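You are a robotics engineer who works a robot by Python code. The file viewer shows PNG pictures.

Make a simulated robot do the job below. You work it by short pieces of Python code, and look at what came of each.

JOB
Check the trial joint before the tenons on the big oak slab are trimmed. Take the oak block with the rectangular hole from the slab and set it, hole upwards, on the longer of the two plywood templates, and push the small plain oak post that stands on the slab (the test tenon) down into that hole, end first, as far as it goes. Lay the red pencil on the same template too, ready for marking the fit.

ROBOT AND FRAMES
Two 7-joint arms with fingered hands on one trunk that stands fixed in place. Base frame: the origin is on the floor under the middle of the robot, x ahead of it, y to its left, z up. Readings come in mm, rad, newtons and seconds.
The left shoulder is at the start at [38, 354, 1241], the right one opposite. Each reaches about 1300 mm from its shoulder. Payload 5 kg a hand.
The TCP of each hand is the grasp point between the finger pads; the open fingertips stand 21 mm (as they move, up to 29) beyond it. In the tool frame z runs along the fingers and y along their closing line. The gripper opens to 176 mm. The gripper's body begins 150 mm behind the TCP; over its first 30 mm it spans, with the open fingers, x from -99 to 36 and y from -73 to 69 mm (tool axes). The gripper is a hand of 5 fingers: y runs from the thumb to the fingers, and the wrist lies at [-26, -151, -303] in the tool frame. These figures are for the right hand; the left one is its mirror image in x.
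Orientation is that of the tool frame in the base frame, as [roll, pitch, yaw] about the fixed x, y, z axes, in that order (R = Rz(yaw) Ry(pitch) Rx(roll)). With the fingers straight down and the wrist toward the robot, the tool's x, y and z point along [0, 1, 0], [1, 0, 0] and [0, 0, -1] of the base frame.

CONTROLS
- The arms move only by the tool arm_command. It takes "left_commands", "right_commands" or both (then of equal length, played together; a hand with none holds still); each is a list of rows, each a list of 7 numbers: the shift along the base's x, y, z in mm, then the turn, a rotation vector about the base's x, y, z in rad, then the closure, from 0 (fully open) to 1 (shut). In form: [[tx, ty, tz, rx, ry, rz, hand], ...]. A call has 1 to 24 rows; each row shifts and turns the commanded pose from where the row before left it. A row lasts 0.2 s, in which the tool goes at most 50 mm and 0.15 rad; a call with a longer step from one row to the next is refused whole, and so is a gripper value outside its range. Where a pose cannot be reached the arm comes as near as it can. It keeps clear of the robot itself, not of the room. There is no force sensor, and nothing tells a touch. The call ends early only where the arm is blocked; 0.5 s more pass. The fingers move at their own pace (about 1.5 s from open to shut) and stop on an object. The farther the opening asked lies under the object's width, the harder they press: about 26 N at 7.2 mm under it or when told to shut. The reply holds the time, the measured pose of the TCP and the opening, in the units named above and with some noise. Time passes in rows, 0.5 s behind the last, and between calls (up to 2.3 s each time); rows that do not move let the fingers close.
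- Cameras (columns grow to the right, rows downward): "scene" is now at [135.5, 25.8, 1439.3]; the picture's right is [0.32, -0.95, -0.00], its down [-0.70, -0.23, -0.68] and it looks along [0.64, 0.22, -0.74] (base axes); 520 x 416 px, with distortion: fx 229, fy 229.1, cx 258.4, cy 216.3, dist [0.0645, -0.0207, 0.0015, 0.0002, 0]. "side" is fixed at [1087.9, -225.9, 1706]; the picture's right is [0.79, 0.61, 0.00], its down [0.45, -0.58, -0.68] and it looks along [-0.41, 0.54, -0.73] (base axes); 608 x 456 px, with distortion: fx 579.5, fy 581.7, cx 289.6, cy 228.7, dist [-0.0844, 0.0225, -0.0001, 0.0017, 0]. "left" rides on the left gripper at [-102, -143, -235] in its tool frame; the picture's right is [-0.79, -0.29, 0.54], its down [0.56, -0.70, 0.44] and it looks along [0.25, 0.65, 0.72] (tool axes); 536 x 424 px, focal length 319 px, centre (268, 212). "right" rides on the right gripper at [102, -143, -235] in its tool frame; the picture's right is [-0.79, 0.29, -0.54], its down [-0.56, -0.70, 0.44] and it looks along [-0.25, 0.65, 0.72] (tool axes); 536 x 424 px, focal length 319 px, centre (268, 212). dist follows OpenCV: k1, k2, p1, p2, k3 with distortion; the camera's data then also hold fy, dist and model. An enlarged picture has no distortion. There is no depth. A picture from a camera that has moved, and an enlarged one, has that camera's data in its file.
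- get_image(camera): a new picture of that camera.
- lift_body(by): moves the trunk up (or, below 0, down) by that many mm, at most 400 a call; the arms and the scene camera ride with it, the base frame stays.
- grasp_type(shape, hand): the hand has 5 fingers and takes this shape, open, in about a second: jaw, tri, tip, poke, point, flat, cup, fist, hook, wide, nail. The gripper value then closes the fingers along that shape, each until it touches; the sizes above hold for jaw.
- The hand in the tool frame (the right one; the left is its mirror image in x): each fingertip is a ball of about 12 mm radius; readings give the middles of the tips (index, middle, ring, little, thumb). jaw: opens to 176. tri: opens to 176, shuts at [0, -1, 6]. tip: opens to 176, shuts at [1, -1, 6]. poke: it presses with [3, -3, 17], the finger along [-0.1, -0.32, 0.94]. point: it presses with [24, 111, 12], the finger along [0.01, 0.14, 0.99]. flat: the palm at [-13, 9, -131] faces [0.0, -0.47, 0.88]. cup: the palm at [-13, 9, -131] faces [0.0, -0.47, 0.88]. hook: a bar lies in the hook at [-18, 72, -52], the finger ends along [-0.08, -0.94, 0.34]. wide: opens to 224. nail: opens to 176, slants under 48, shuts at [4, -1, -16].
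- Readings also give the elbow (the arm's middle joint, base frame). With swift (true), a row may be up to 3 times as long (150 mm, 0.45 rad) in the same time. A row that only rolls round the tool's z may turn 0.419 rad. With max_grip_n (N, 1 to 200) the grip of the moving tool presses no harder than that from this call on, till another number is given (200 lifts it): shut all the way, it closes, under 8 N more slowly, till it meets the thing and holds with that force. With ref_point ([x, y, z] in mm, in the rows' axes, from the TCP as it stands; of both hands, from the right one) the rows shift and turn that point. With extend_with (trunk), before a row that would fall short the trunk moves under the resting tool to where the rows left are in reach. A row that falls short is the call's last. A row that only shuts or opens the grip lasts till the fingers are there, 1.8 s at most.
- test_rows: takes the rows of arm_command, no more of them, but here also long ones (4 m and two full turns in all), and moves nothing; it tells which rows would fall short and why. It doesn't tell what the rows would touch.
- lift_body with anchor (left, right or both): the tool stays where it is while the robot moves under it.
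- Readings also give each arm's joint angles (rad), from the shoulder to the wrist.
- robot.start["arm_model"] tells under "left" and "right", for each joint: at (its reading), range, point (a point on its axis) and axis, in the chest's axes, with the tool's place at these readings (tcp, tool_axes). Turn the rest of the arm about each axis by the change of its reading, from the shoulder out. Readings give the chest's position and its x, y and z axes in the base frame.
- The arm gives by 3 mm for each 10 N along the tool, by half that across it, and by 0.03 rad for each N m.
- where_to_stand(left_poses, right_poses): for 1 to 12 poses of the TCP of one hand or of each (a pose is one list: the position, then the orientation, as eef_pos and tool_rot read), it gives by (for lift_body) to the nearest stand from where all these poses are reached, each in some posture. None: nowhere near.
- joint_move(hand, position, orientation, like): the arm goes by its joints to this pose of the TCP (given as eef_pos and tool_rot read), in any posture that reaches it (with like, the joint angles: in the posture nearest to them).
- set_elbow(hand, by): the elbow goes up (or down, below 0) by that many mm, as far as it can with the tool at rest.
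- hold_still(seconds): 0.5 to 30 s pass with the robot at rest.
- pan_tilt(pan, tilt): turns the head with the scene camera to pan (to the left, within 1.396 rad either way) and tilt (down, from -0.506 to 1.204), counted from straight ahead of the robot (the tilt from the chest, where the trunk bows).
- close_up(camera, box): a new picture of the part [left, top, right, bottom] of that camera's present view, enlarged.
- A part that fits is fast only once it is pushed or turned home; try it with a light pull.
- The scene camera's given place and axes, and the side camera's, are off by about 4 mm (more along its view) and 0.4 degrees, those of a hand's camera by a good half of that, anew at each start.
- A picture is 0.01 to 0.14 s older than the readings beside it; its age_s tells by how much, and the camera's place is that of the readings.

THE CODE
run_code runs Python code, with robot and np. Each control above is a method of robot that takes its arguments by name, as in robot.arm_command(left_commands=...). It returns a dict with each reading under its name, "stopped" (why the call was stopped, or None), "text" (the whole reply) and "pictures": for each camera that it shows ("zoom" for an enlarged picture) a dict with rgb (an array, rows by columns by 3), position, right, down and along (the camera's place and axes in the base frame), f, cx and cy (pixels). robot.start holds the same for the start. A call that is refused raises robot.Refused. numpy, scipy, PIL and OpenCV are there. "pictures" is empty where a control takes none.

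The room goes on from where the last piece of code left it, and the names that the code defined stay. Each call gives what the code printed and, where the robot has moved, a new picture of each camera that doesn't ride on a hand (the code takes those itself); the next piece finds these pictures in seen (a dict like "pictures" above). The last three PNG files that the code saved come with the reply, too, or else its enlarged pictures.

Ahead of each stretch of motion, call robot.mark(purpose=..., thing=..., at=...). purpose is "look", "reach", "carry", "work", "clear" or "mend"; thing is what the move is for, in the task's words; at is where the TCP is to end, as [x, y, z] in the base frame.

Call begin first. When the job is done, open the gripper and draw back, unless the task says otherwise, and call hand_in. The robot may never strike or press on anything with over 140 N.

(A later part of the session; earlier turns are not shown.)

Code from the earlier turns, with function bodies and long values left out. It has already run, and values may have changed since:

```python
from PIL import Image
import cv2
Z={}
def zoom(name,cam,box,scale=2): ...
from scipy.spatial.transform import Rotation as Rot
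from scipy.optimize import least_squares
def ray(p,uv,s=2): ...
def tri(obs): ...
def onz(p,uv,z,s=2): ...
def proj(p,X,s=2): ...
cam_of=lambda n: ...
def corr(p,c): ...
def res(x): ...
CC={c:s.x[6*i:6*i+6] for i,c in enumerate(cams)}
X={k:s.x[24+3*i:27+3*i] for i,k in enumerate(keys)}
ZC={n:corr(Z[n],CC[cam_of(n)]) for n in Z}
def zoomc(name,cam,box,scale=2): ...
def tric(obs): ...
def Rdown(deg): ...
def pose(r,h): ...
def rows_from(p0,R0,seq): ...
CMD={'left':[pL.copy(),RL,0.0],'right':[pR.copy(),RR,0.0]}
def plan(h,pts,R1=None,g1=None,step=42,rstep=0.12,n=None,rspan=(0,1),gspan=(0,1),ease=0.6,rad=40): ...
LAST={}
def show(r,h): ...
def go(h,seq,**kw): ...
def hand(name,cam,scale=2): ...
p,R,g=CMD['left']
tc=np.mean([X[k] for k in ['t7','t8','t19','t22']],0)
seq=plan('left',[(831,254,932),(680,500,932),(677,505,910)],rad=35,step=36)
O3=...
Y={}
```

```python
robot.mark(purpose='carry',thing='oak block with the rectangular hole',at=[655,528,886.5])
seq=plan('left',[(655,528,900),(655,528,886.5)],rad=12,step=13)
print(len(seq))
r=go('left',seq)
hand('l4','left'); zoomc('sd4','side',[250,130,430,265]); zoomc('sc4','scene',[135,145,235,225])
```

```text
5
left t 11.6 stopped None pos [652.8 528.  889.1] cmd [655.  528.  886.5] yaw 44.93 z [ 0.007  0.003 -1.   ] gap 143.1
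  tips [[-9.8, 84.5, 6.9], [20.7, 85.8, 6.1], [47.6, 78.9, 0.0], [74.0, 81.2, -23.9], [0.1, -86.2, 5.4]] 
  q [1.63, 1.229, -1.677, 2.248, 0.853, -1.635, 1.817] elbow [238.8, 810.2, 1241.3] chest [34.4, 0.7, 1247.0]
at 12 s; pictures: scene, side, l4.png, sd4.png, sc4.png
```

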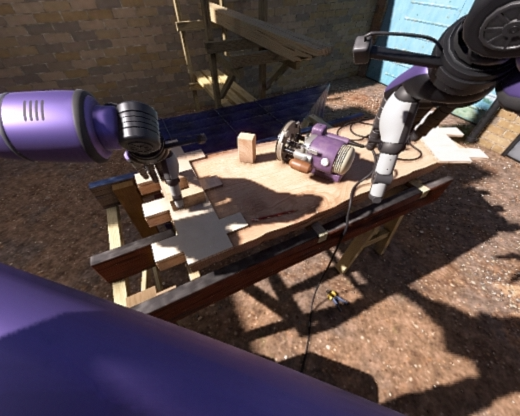

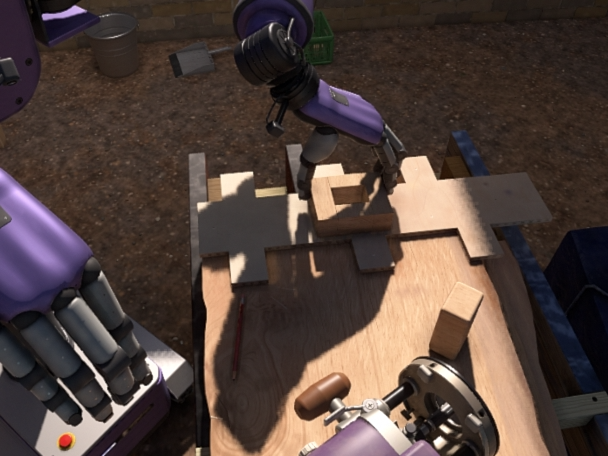

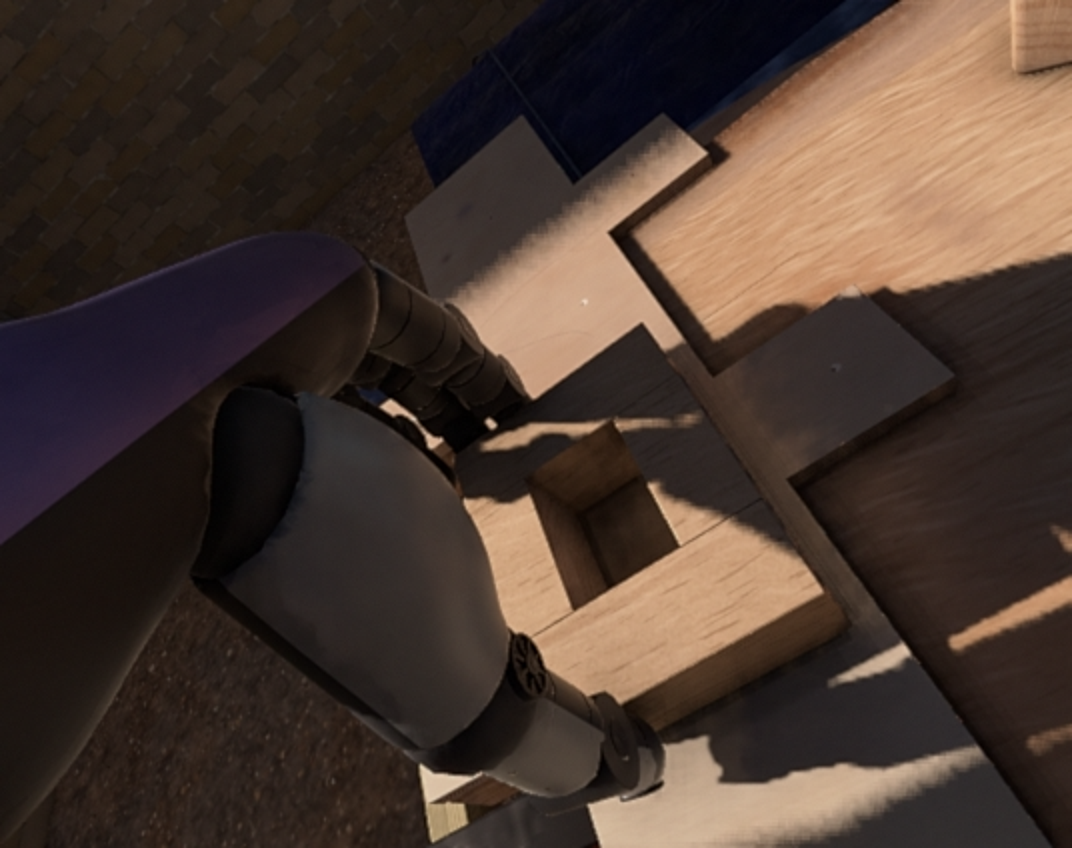

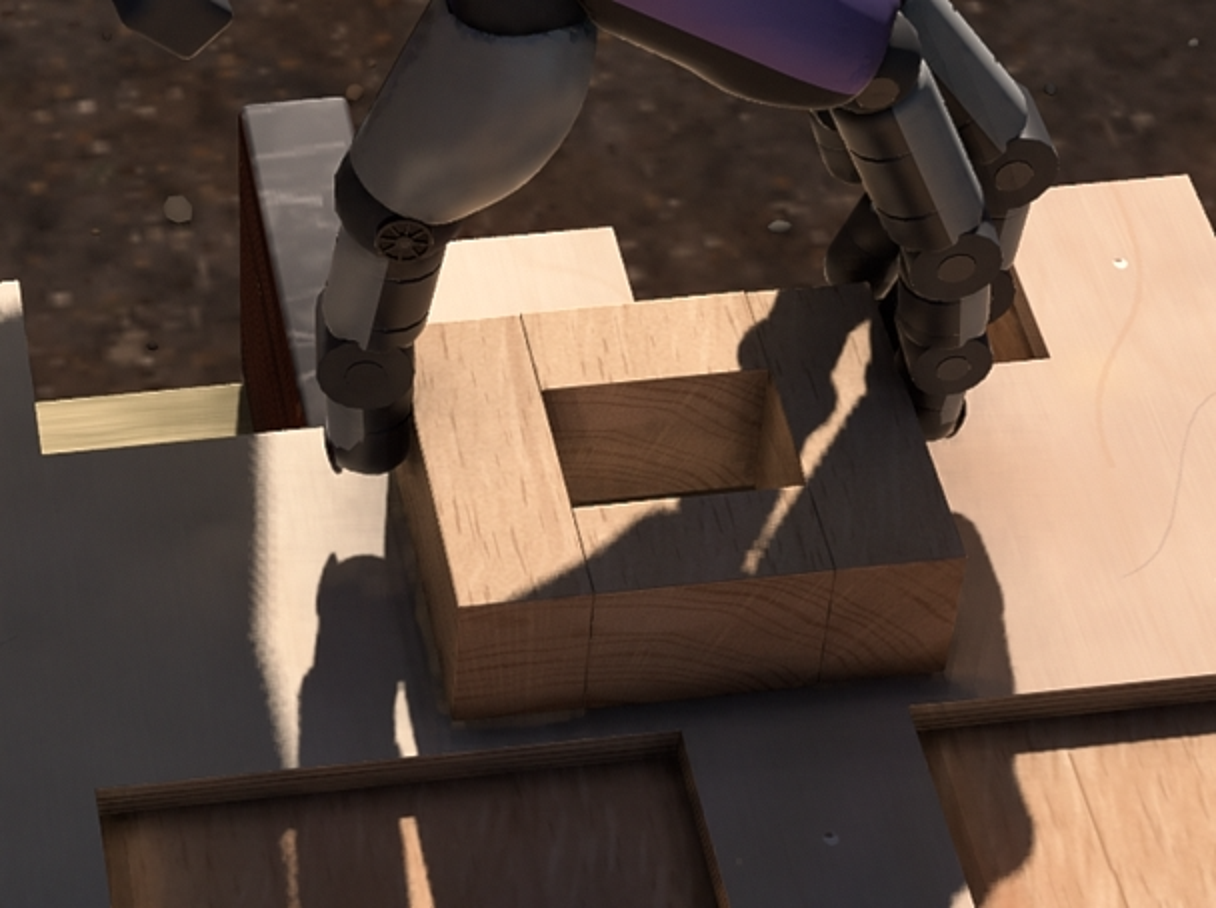

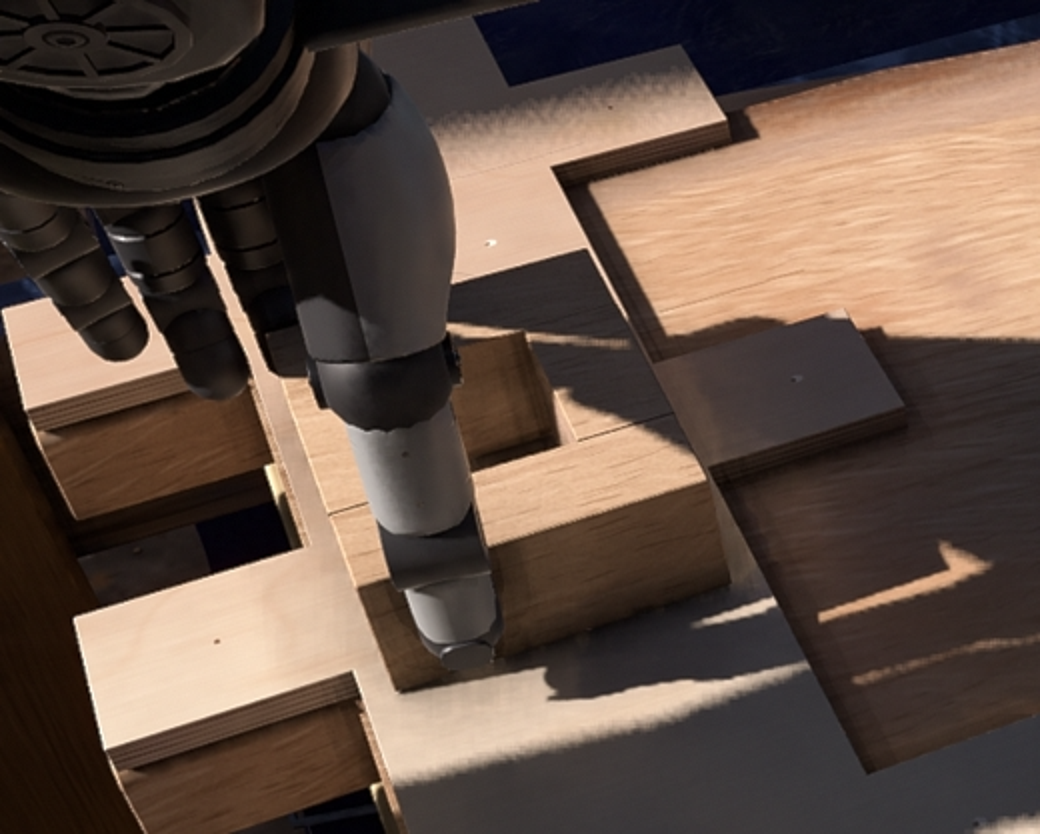

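```python
robot.mark(purpose='clear',thing='oak block with the rectangular hole',at=[655,528,945])
p,R,g=CMD['left']
r=go('left',[(p+[0,0,0],R,0.0),(p+[0,0,10],R,0.0),(p+[0,0,32],R,0.0),(p+[2,-1,58],R,0.0)])
robot.mark(purpose='reach',thing='small plain oak post (test tenon)',at=[979,360,926])
seq=plan('left',[(790,455,1005),(960,370,1005),(979,360,992)],R1=Rdown(4),rspan=(0.05,0.85),rad=70)
print(len(seq))
r=go('left',seq)
r=robot.grasp_type(shape='tri',hand='left'); LAST['r']=r; show(r,'left')
hand('l5','left'); zoomc('sd5','side',[290,150,420,247]); zoomc('sc5','scene',[140,160,225,228])
```

```text
left t 14.0 stopped None pos [655.3 527.5 943.6] cmd [657.  527.  944.5] yaw 44.87 z [-0.003 -0.001 -1.   ] gap 175.6
  tips [[-11.2, 100.0, 5.8], [20.2, 100.2, 6.8], [48.4, 100.3, 1.2], [73.4, 91.8, -29.1], [-0.6, -101.5, 4.7]] 
  q [1.751, 1.229, -1.662, 2.25, 0.965, -1.693, 1.77] elbow [235.2, 813.5, 1260.7] chest [35.6, 1.2, 1241.7]
12
left t 16.9 stopped None pos [978.1 361.4 989.8] cmd [979. 360. 992.] yaw 3.91 z [-0.01  0.01 -1.  ] gap 175.6
  tips [[-11.2, 100.0, 5.8], [18.6, 99.7, 7.0], [48.4, 100.3, 1.2], [73.4, 91.8, -29.1], [-0.6, -101.5, 4.7]] 
  q [1.726, 0.707, -1.585, 1.428, 1.138, -1.182, 0.873] elbow [437.6, 651.3, 1280.9] chest [37.1, 1.0, 1247.2]
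left t 17.8 stopped None pos [977.2 359.3 993.8] cmd [979. 360. 992.] yaw 3.97 z [-0.002 -0.    -1.   ] gap 174.0
  tips [[-14.7, 99.8, 6.4], [15.2, 99.5, 6.7], [44.4, -11.3, -93.3], [64.1, -16.2, -100.5], [0.4, -101.6, 3.7]] 
  q [1.724, 0.712, -1.581, 1.436, 1.136, -1.175, 0.883] elbow [434.5, 653.5, 1280.4] chest [35.9, 1.1, 1247.3]
at 18 s; pictures: scene, side, l5.png, sd5.png, sc5.png
```

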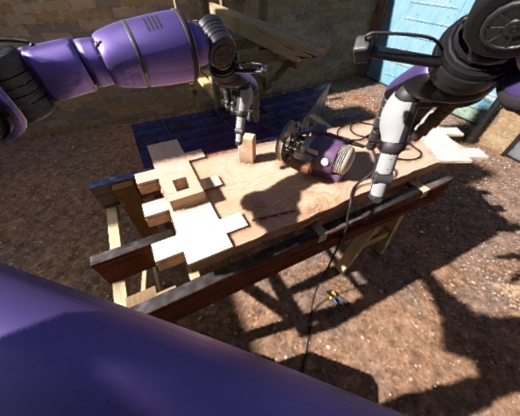

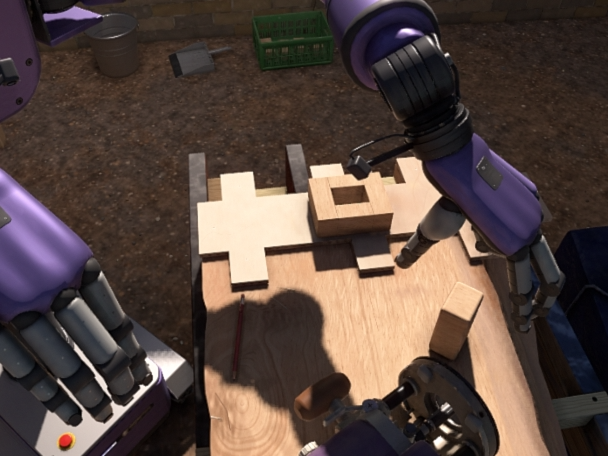

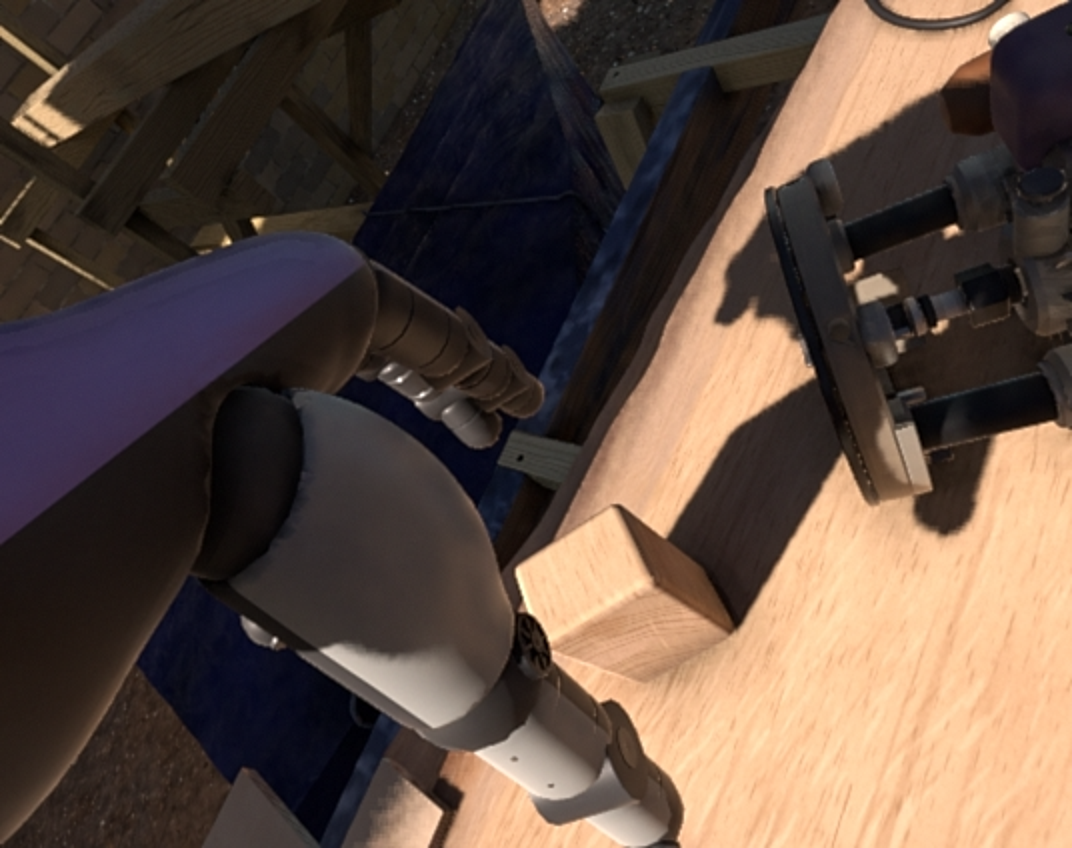

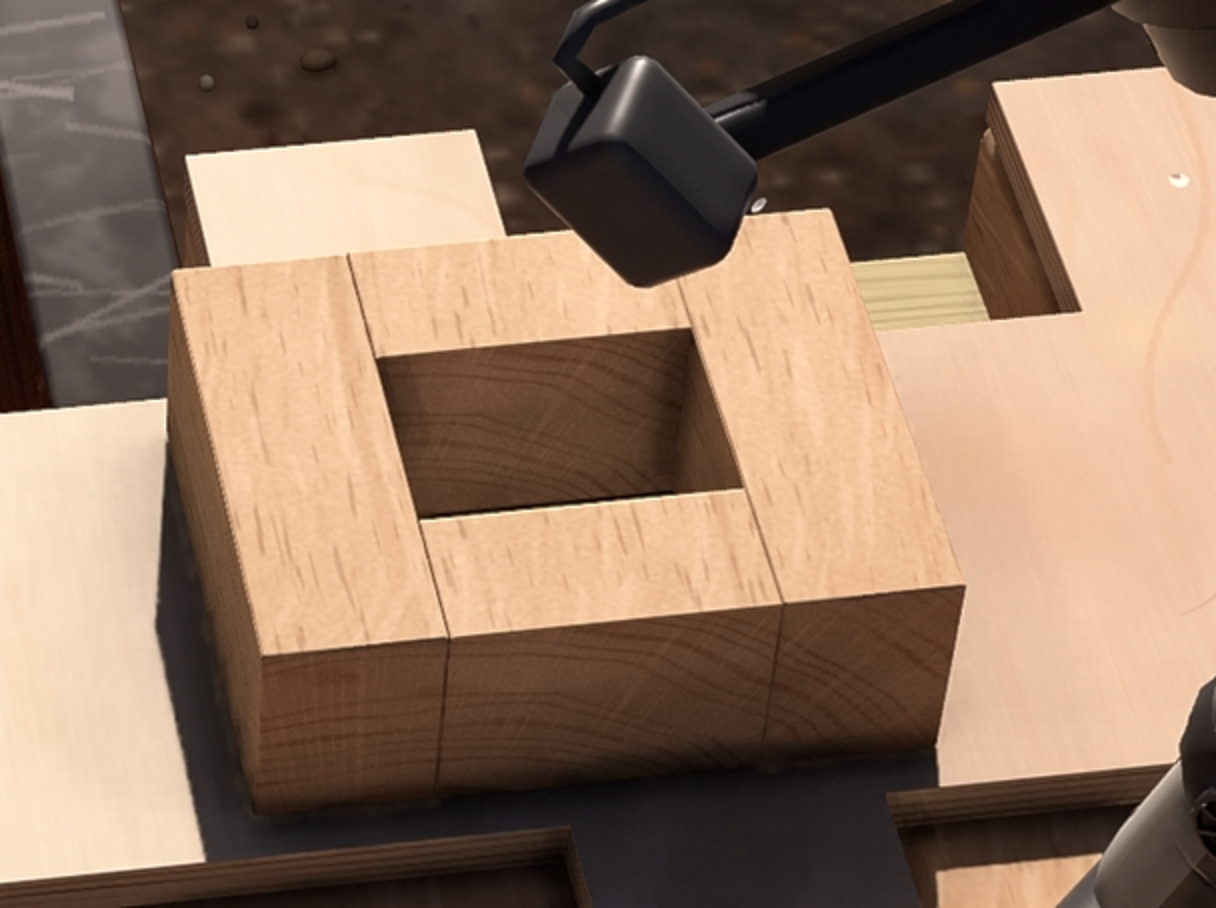

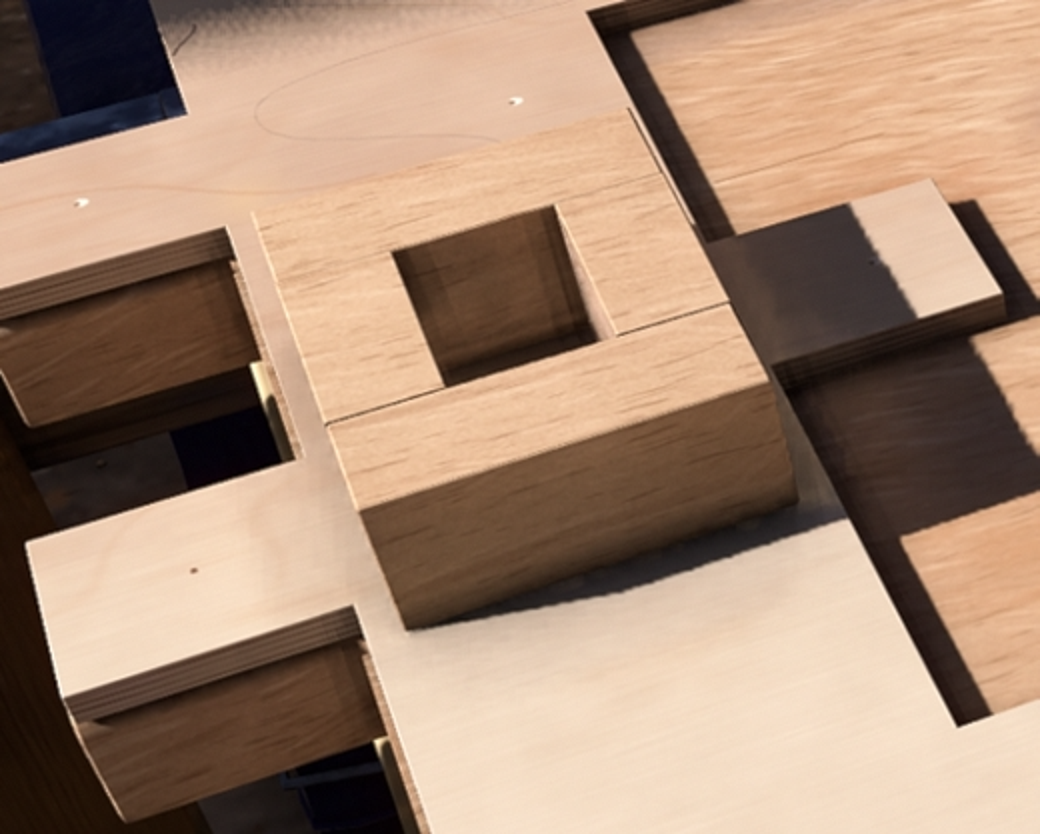

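```python
from scipy.spatial import ConvexHull
from scipy.ndimage import map_coordinates, gaussian_filter
def post_verts(c,R,w,d,h,ch):
    V=[]
    for sx in(-1,1):
        for sy in(-1,1):
            for sz in(-1,1):
                for k in range(3):
                    e=np.array([d/2-ch,w/2-ch,h/2-ch]); e[k]+=ch
                    V.append(e*[sx,sy,sz])
    return np.array(c)+R.apply(np.array(V))
def hull2(p,V):
    uv=proj(p,V,1); return uv[ConvexHull(uv).vertices]
def edgepts(p,H,rng=4,skip=None,minlen=14,thr=6):
    im=gaussian_filter(p['rgb'].astype(float),(0.7,0.7,0)); out=[]
    for a,b in zip(H,np.roll(H,-1,0)):
        L=np.linalg.norm(b-a)
        if L<minlen: continue
        t=(b-a)/L; n=np.array([t[1],-t[0]])
        for s_ in np.arange(4,L-4,4):
            q=a+t*s_
            if not(6<q[0]<im.shape[1]-6 and 6<q[1]<im.shape[0]-6): continue
            if skip and skip(q*2): continue
            o=np.arange(-rng,rng+.01,.25); pts=q+o[:,None]*n
            v=np.stack([map_coordinates(im[...,c],[pts[:,1]-.5,pts[:,0]-.5],order=3,prefilter=False) for c in range(3)],1)
            g=np.linalg.norm(np.gradient(v,.25,axis=0),axis=1); i=g.argmax()
            if g[i]>thr and 0<i<len(o)-1: out.append(pts[i])
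    return np.array(out).reshape(-1,2)
def hdist(H,E):
    T=np.roll(H,-1,0)-H; N=np.stack([T[:,1],-T[:,0]],1); N/=np.linalg.norm(N,axis=1)[:,None]+1e-12
    return ((E[:,None,:]-H[None])*N[None]).sum(2).max(1)
def overlay(name,polys=(),pts=(),out=None):
    p=ZC[name]; im=cv2.resize(p['rgb'],None,fx=2,fy=2,interpolation=cv2.INTER_CUBIC).copy()
    for H in polys: cv2.polylines(im,[np.round((np.array(H)*2-.5)*16).astype(np.int32)],True,(0,255,0),1,cv2.LINE_AA,4)
    for q in pts: cv2.circle(im,tuple(np.round(q*2-.5).astype(int)),1,(255,0,0),-1)
    Image.fromarray(im).save((out or name+'_o')+'.png')
zoomc('sd5p','side',[405,270,515,365]); zoomc('l5p','left',[240,235,390,355])
ZC['l_post']=corr(Z['l_post'],CC['left'])
views=['sd5p','sc_blk','l_post','r_blk']
x=np.array([979.1,361.9,3.8,66,46,116,3.])
Vp=lambda x: post_verts([x[0],x[1],841.6+x[5]/2],Rot.from_euler('z',x[2],degrees=True),x[3],x[4],x[5],x[6])
for it,rng in enumerate([6,4,3]):
    E={n:edgepts(ZC[n],hull2(ZC[n],Vp(x)),rng) for n in views}
    f=lambda x: np.concatenate([hdist(hull2(ZC[n],Vp(x)),E[n]) for n in views])
    s_=least_squares(f,x,loss='soft_l1',f_scale=0.7); x=s_.x; print(x,np.median(abs(s_.fun)),[len(E[n]) for n in views])
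XP=x.copy()
overlay('sd5p',[hull2(ZC['sd5p'],Vp(x))],E['sd5p']); overlay('l_post',[hull2(ZC['l_post'],Vp(x))],E['l_post']); overlay('l5p',[hull2(ZC['l5p'],Vp(x))])
O5={'A':dict(sd5=(173,270),sc5=(358,511)),'B':dict(sd5=(261,656),sc5=(769,381)),'C':dict(sd5=(965,585),sc5=(627,108)),'D':dict(sd5=(831,209),sc5=(252,211)),
'a':dict(sd5=(376,358),sc5=(444,387)),'b':dict(sd5=(420,520),sc5=(618,335)),'c':dict(sd5=(745,489),sc5=(555,204)),'d':dict(sd5=(692,327),sc5=(391,251))}
B5={}
for k,o in O5.items():
    B5[k],e=tric(o); print(k,B5[k],e,onz(ZC['sd5'],o['sd5'],899.5).round(1))
print(np.mean([B5[k] for k in 'ABCD'],0),np.mean([B5[k] for k in 'abcd'],0))
for a,b in ['AB','BC','CD','DA','ab','bc','cd','da']:
    v=B5[b]-B5[a]; print(a,b,np.linalg.norm(v).round(1),np.degrees(np.arctan2(v[1],v[0])).round(1))
```

```text
[979.287 361.876   4.665  68.583  48.844 116.551   2.231] 0.38519098512916816 [203, 98, 158, 87]
[979.257 361.823   4.88   68.741  49.064 116.613   2.337] 0.4260702353764003 [226, 99, 208, 79]
[979.216 361.828   4.954  68.757  49.201 116.686   2.418] 0.408518244534938 [213, 96, 218, 77]
A [579.3 493.1 901.1] [0.1, 0.1] [578.2 494.7 899.5]
B [663.3 409.7 901.3] [0.2, 0.2] [662.4 410.8 899.5]
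C [767.9 515.4 901.1] [0.1, 0.1] [767.3 516.8 899.5]
D [684.2 598.5 901.5] [0.2, 0.2] [683.2 600.2 899.5]
a [631.1 497.4 901.6] [0.4, 0.4] [630.1 498.7 899.5]
b [667.2 461.4 901.9] [0.0, 0.0] [666.  463.4 899.5]
c [716.4 511.3 901.5] [0.1, 0.1] [715.5 513.1 899.5]
d [680.5 546.8 901.7] [0.1, 0.1] [679.4 548.8 899.5]
[673.675 504.175 901.25 ] [673.8   504.225 901.675]
A B 118.4 -44.8
B C 148.7 45.3
C D 117.9 135.2
D A 148.7 -134.9
a b 51.0 -44.9
b c 70.1 45.4
c d 50.5 135.3
d a 69.9 -135.0
at 18 s; pictures: sd5p_o.png, l_post_o.png, l5p_o.png
```

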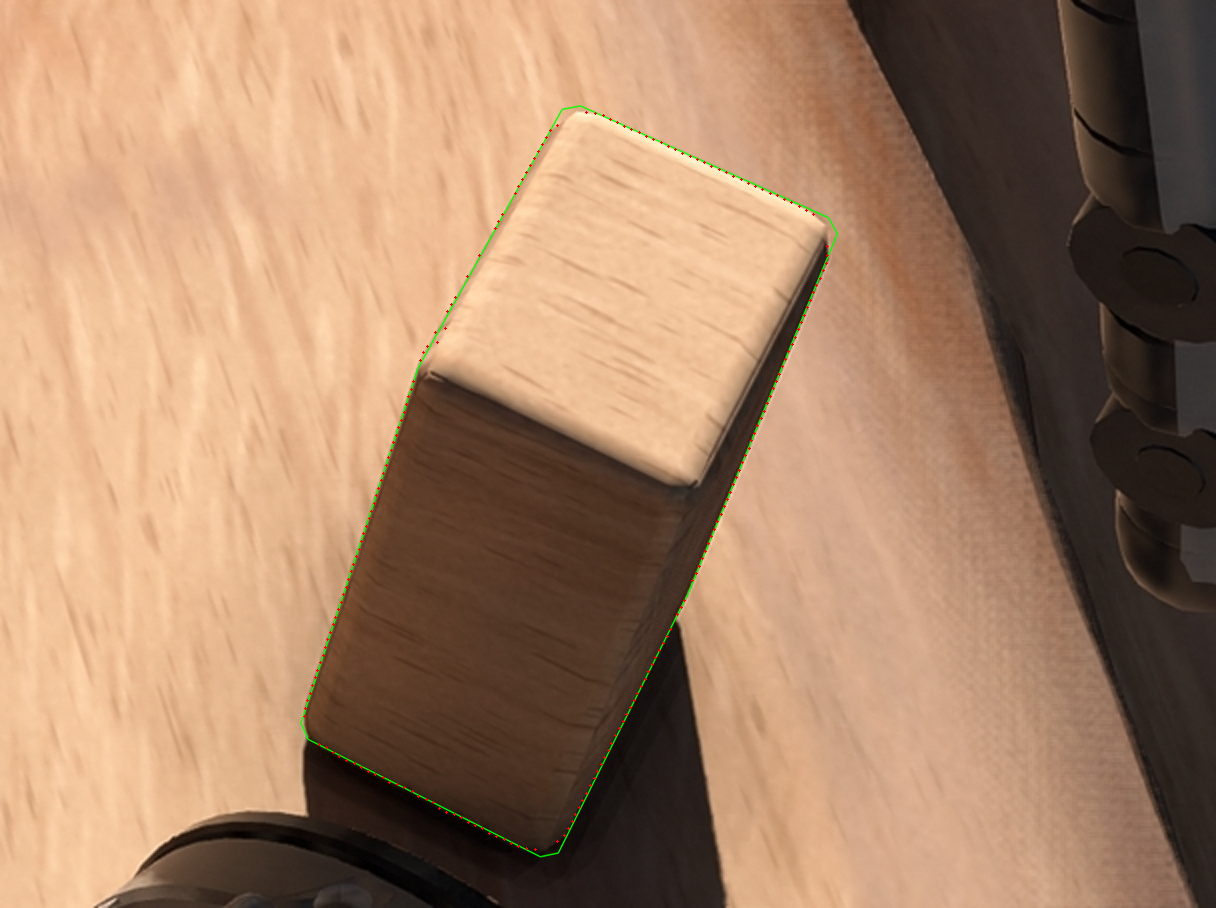

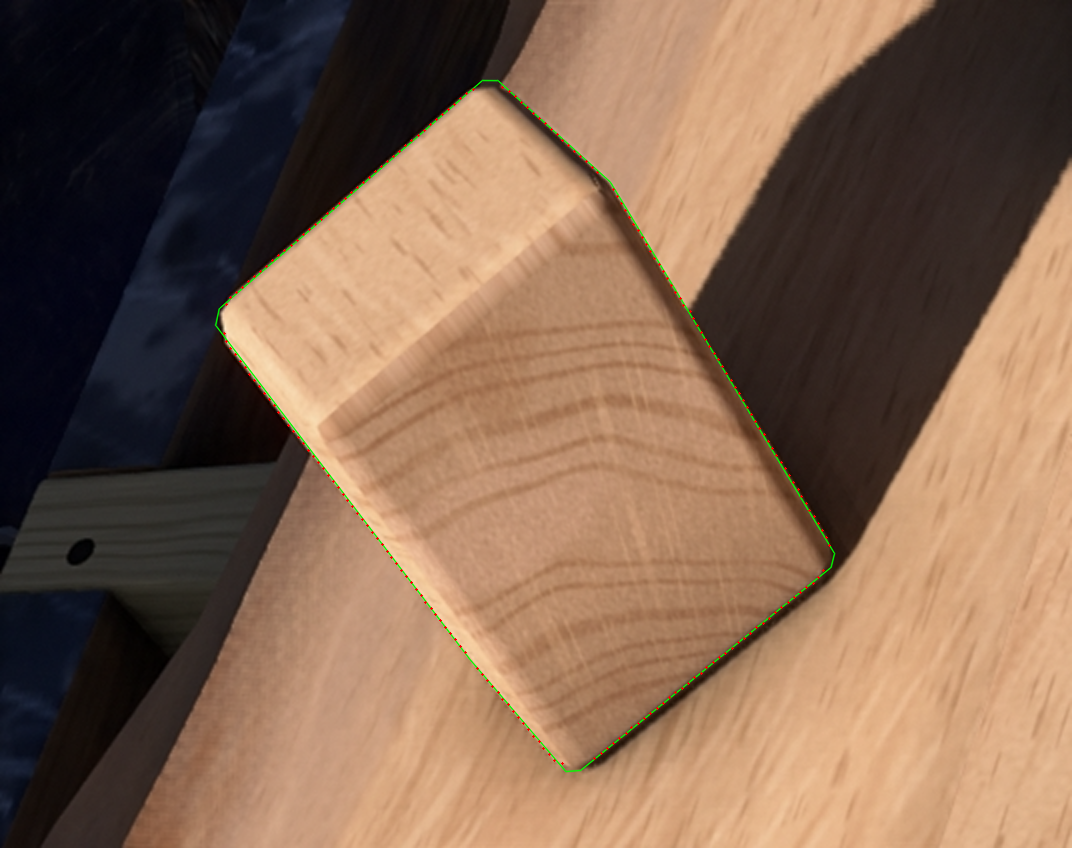

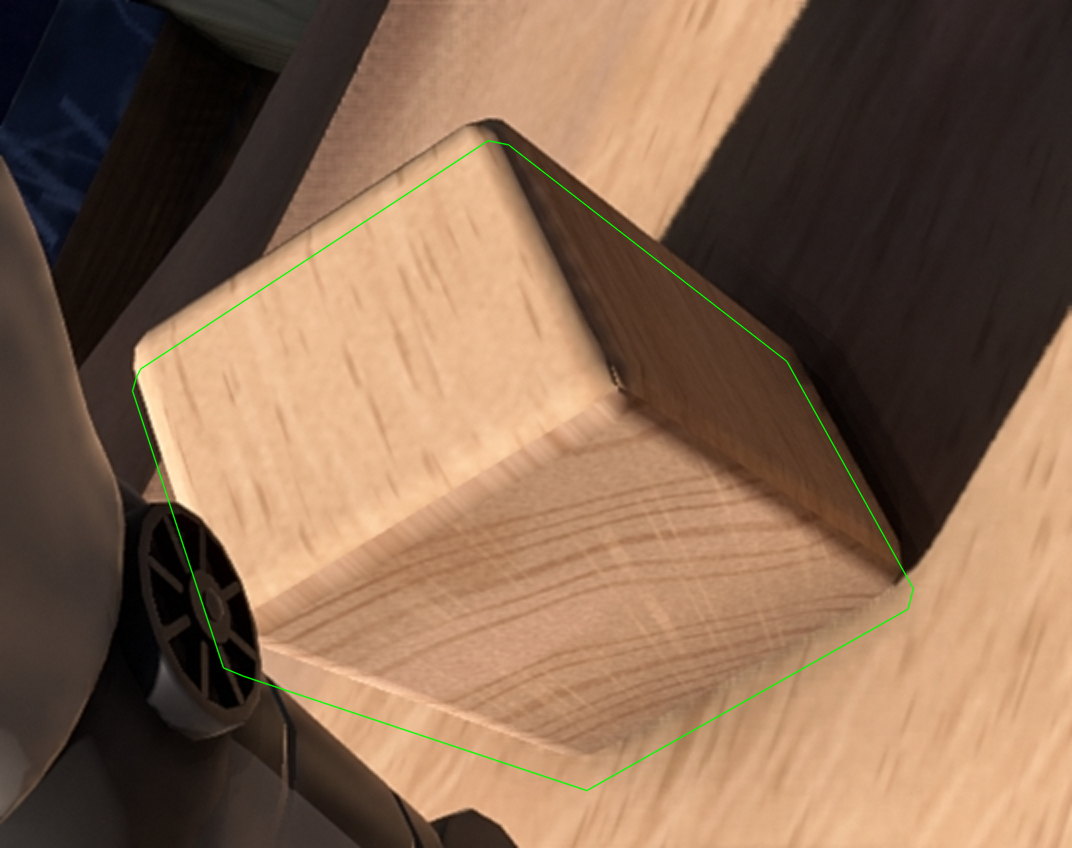

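```python
seq=plan('left',[(981.5,362,926)],R1=Rdown(4.9),g1=0.58,step=16)
print(len(seq))
r=go('left',seq)
hand('l6','left'); zoomc('sd6','side',[395,255,535,365]); zoomc('sc6','scene',[212,110,287,170])
p_,R_=pose(r,'left'); tips=p_+R_.apply(np.array(r['left_fingertips'])); print(tips); print(proj(ZC['sd6'],tips)); print(proj(ZC['sc6'],tips));print(proj(ZC['l6'],tips))
```

```text
6
left t 20.3 stopped None pos [980.3 363.8 925.3] cmd [981.5 362.  926. ] yaw 4.82 z [-0.001  0.004 -1.   ] gap 68.3
  tips [[-15.1, 44.6, 6.3], [15.4, 45.2, 5.9], [43.2, -11.2, -98.3], [64.7, -14.4, -110.2], [-0.1, -45.2, 5.2]] 
  q [1.66, 0.712, -1.613, 1.435, 1.073, -1.112, 0.935] elbow [436.8, 653.7, 1254.5] chest [36.0, 0.1, 1244.8]
[[1026.006  352.53   918.913]
 [1024.039  382.97   919.435]
 [ 965.598  405.518 1023.779]
 [ 960.612  426.625 1035.766]
 [ 935.264  359.919  920.126]]
[[ 740.732  642.352]
 [ 798.157  531.264]
 [ 698.774  -13.787]
 [ 737.517 -133.562]
 [ 342.961  381.672]]
[[559.807 399.47 ]
 [468.732 385.981]
 [308.466 136.566]
 [229.999  92.487]
 [437.16  537.554]]
[[554.05  473.629]
 [505.292 504.638]
 [310.895 568.827]
 [238.445 598.898]
 [590.427 657.731]]
at 20 s; pictures: scene, side, l6.png, sd6.png, sc6.png
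```

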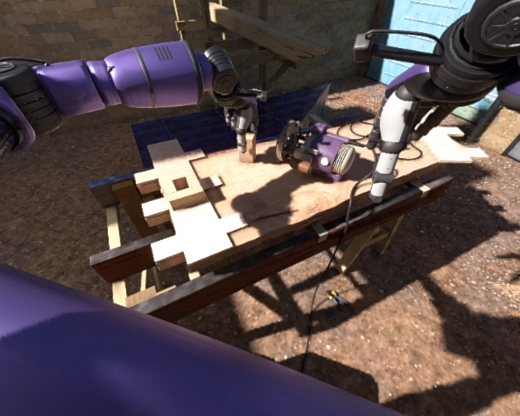

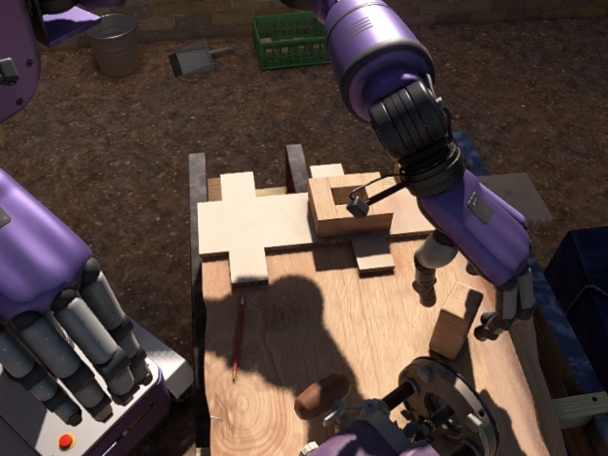

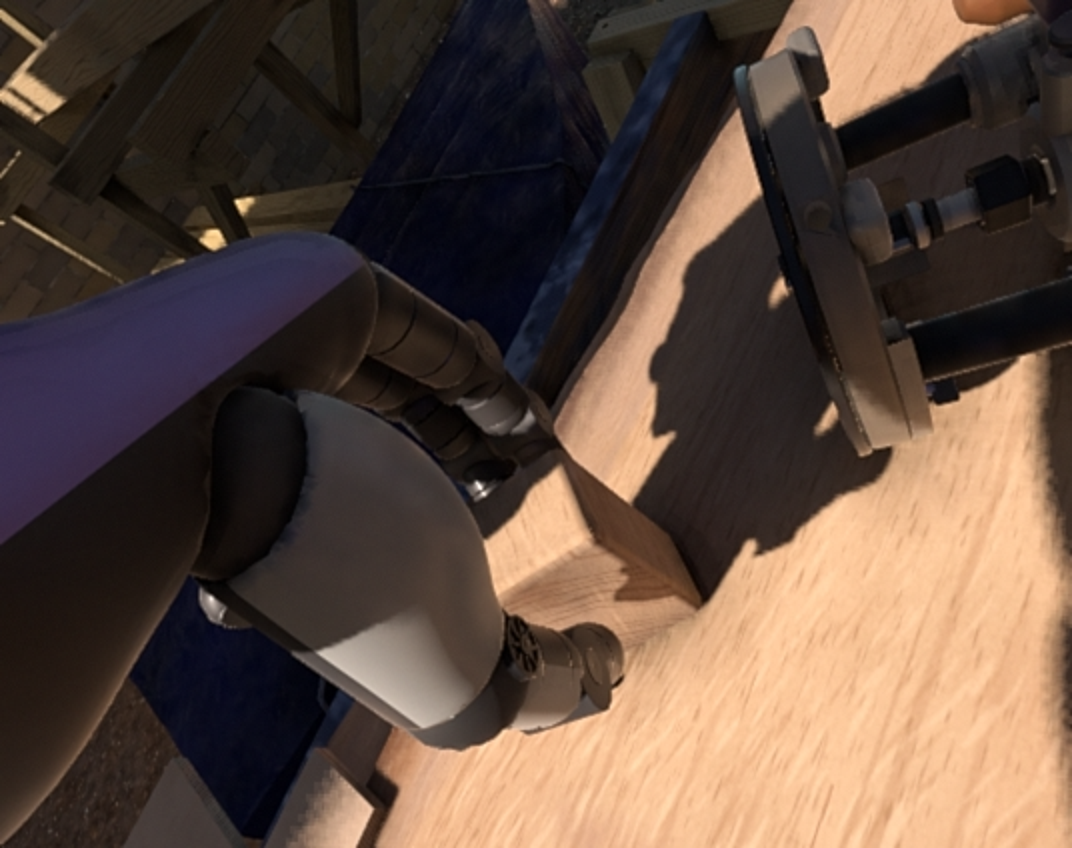

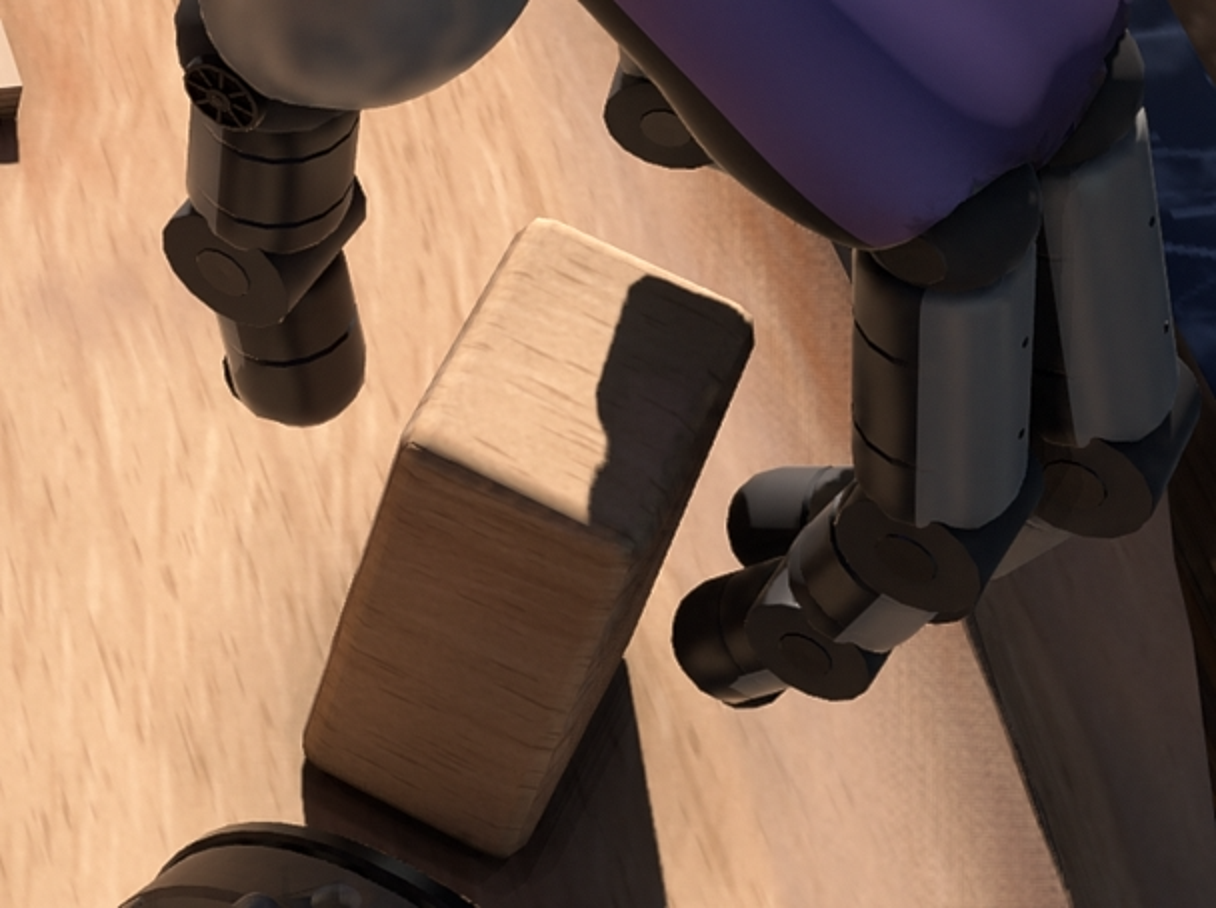

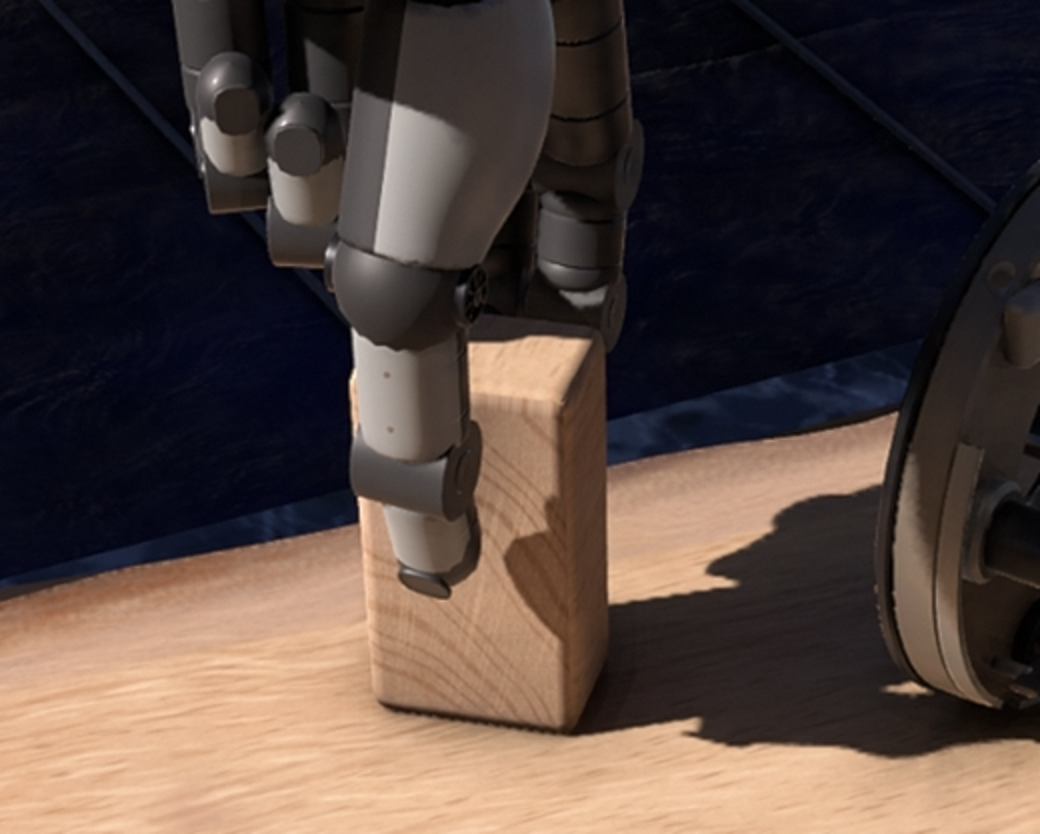

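```python
Rp=Rot.from_euler('z',XP[2],degrees=True); cp=np.array([XP[0],XP[1],0])
print('thumb',tric(dict(sd6=(298,362),sc6=(432,540),l6=(592,655))))
for n,uv in dict(thumb=(298,362),index=(732,645),middle=(783,520)).items():
    q=onz(ZC['sd6'],uv,919.5); print(n,q.round(1),Rp.inv().apply(q-cp).round(1))
zoomc('l6p','left',[220,195,380,335])
pp=ZC['l6p']; print(pp['position'], p_+R_.apply([-102,-143,-235]))
overlay('l6p',[hull2(ZC['l6p'],Vp(XP)),hull2(ZC['l6p'],Vp(XP+[4,-1,0,0,0,0,0]))])
overlay('sd6',[hull2(ZC['sd6'],Vp(XP))]+[proj(ZC['sd6'],t+12*np.array([np.cos(a)*ZC['sd6']['right']+np.sin(a)*ZC['sd6']['down'] for a in np.linspace(0,6.28,30)]),1) for t in tips[[0,1,4]]])
```

```text
thumb (array([929.4, 356.8, 924.7]), [3.2, 2.5, 4.7])
thumb [925.5 359.2 919.5] [-53.8   2.  919.5]
index [1024.9  350.5  919.5] [ 44.5 -15.2 919.5]
middle [1020.5  383.6  919.5] [ 43.   18.1 919.5]
[ 848.2  250.2 1161.1] [ 846.603  249.21  1159.975]
at 20 s; pictures: l6p.png, l6p_o.png, sd6_o.png
```

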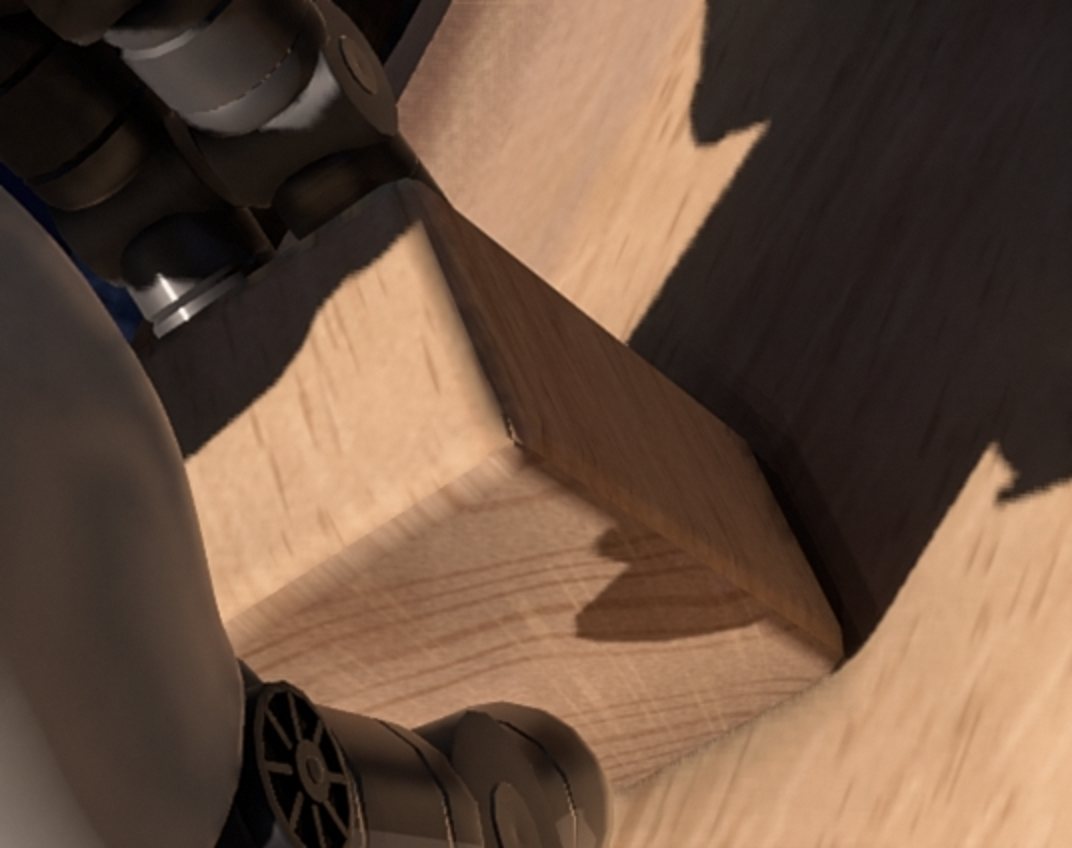

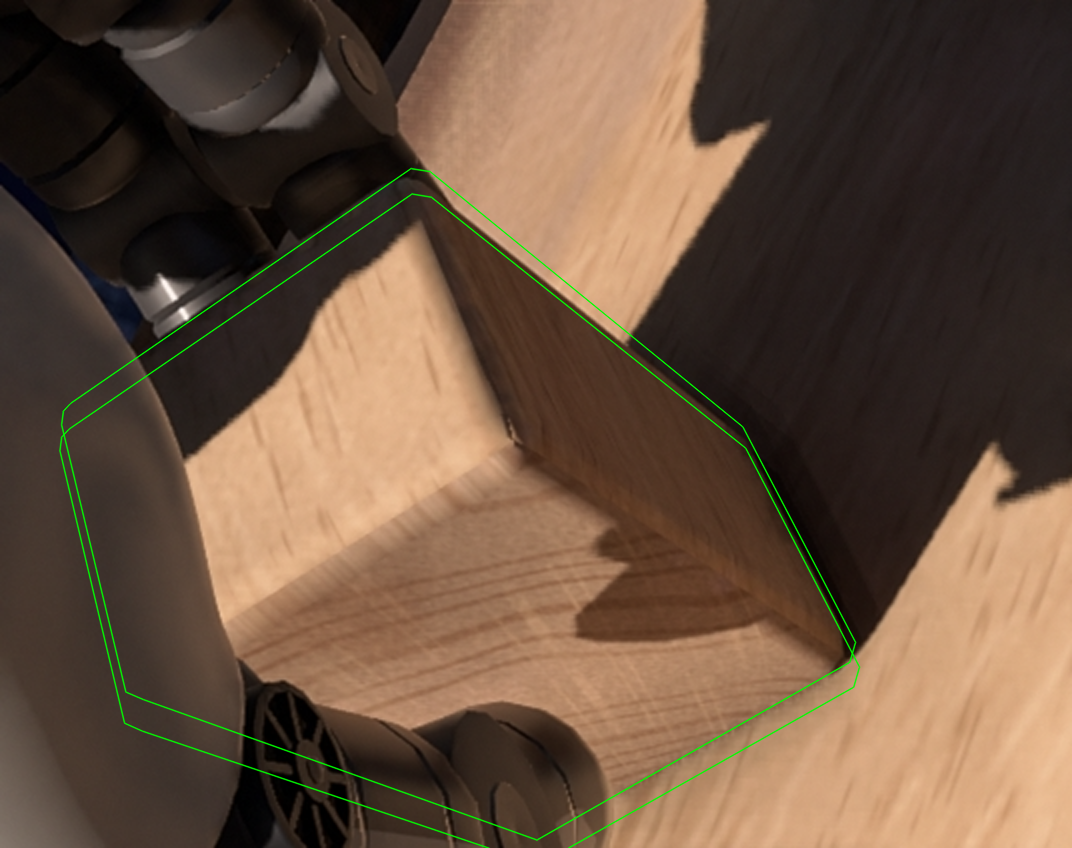

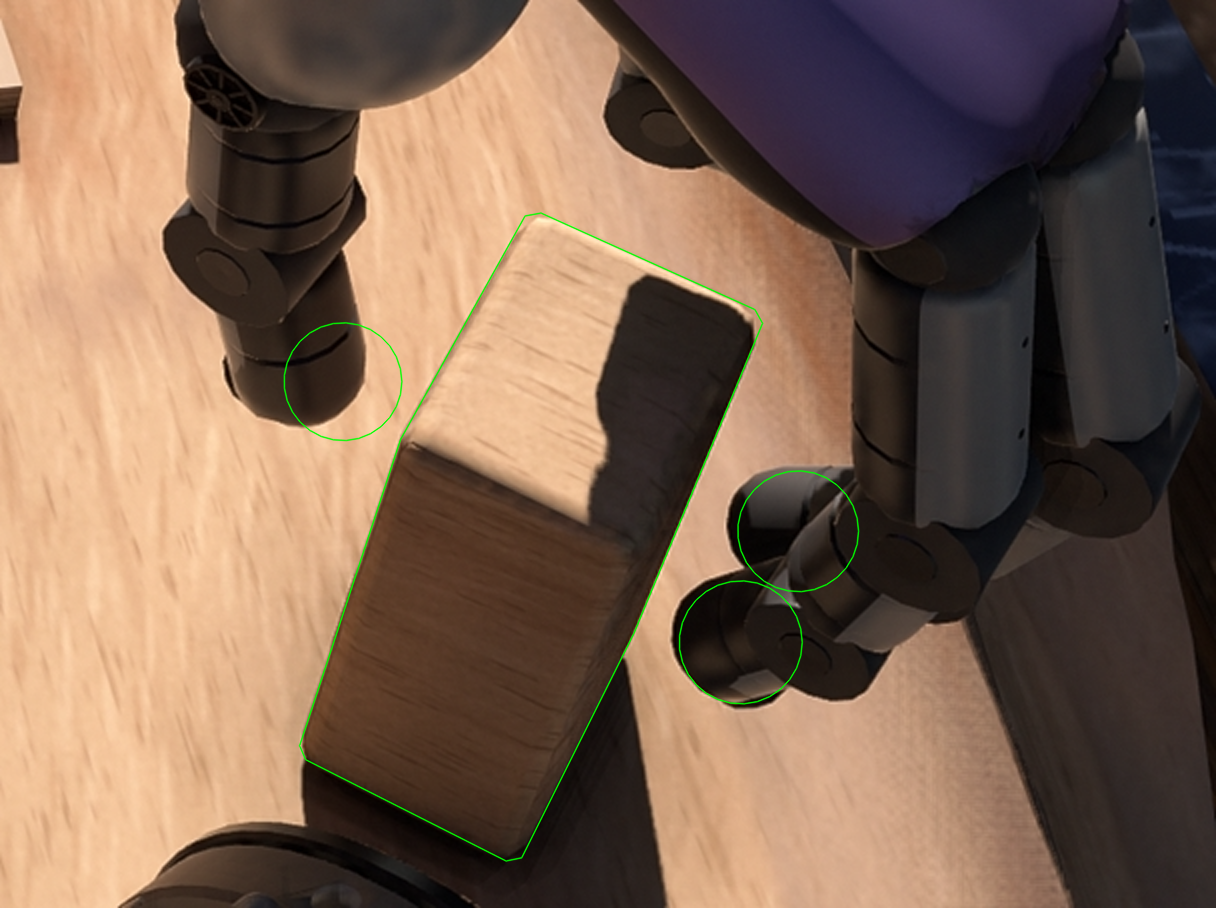

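```python
p,R,g=CMD['left']; q=p+R.apply([-0.8,3.5,0])
r=go('left',[(p+(q-p)*0.6,R,0.61),(q,R,0.65),(q,R,0.68),(q,R,0.71),(q,R,0.74),(q,R,0.82),(q,R,0.82)])
hand('l7','left'); zoomc('sd7','side',[395,255,535,365]); zoomc('sc7','scene',[212,110,287,170])
overlay('sd7',[hull2(ZC['sd7'],Vp(XP))])
```

```text
left t 23.1 stopped None pos [982.4 362.7 926. ] cmd [985.1 361.5 926. ] yaw 4.82 z [-0.001  0.004 -1.   ] gap 48.0
  tips [[-14.8, 35.5, 5.7], [14.8, 36.6, 5.8], [44.0, -6.3, -113.8], [65.1, -8.8, -122.9], [0.2, -35.1, 4.3]] 
  q [1.658, 0.705, -1.611, 1.422, 1.073, -1.11, 0.932] elbow [441.8, 650.9, 1254.9] chest [35.6, 0.0, 1244.8]
at 23 s; pictures: scene, side, sd7.png, sc7.png, sd7_o.png
```

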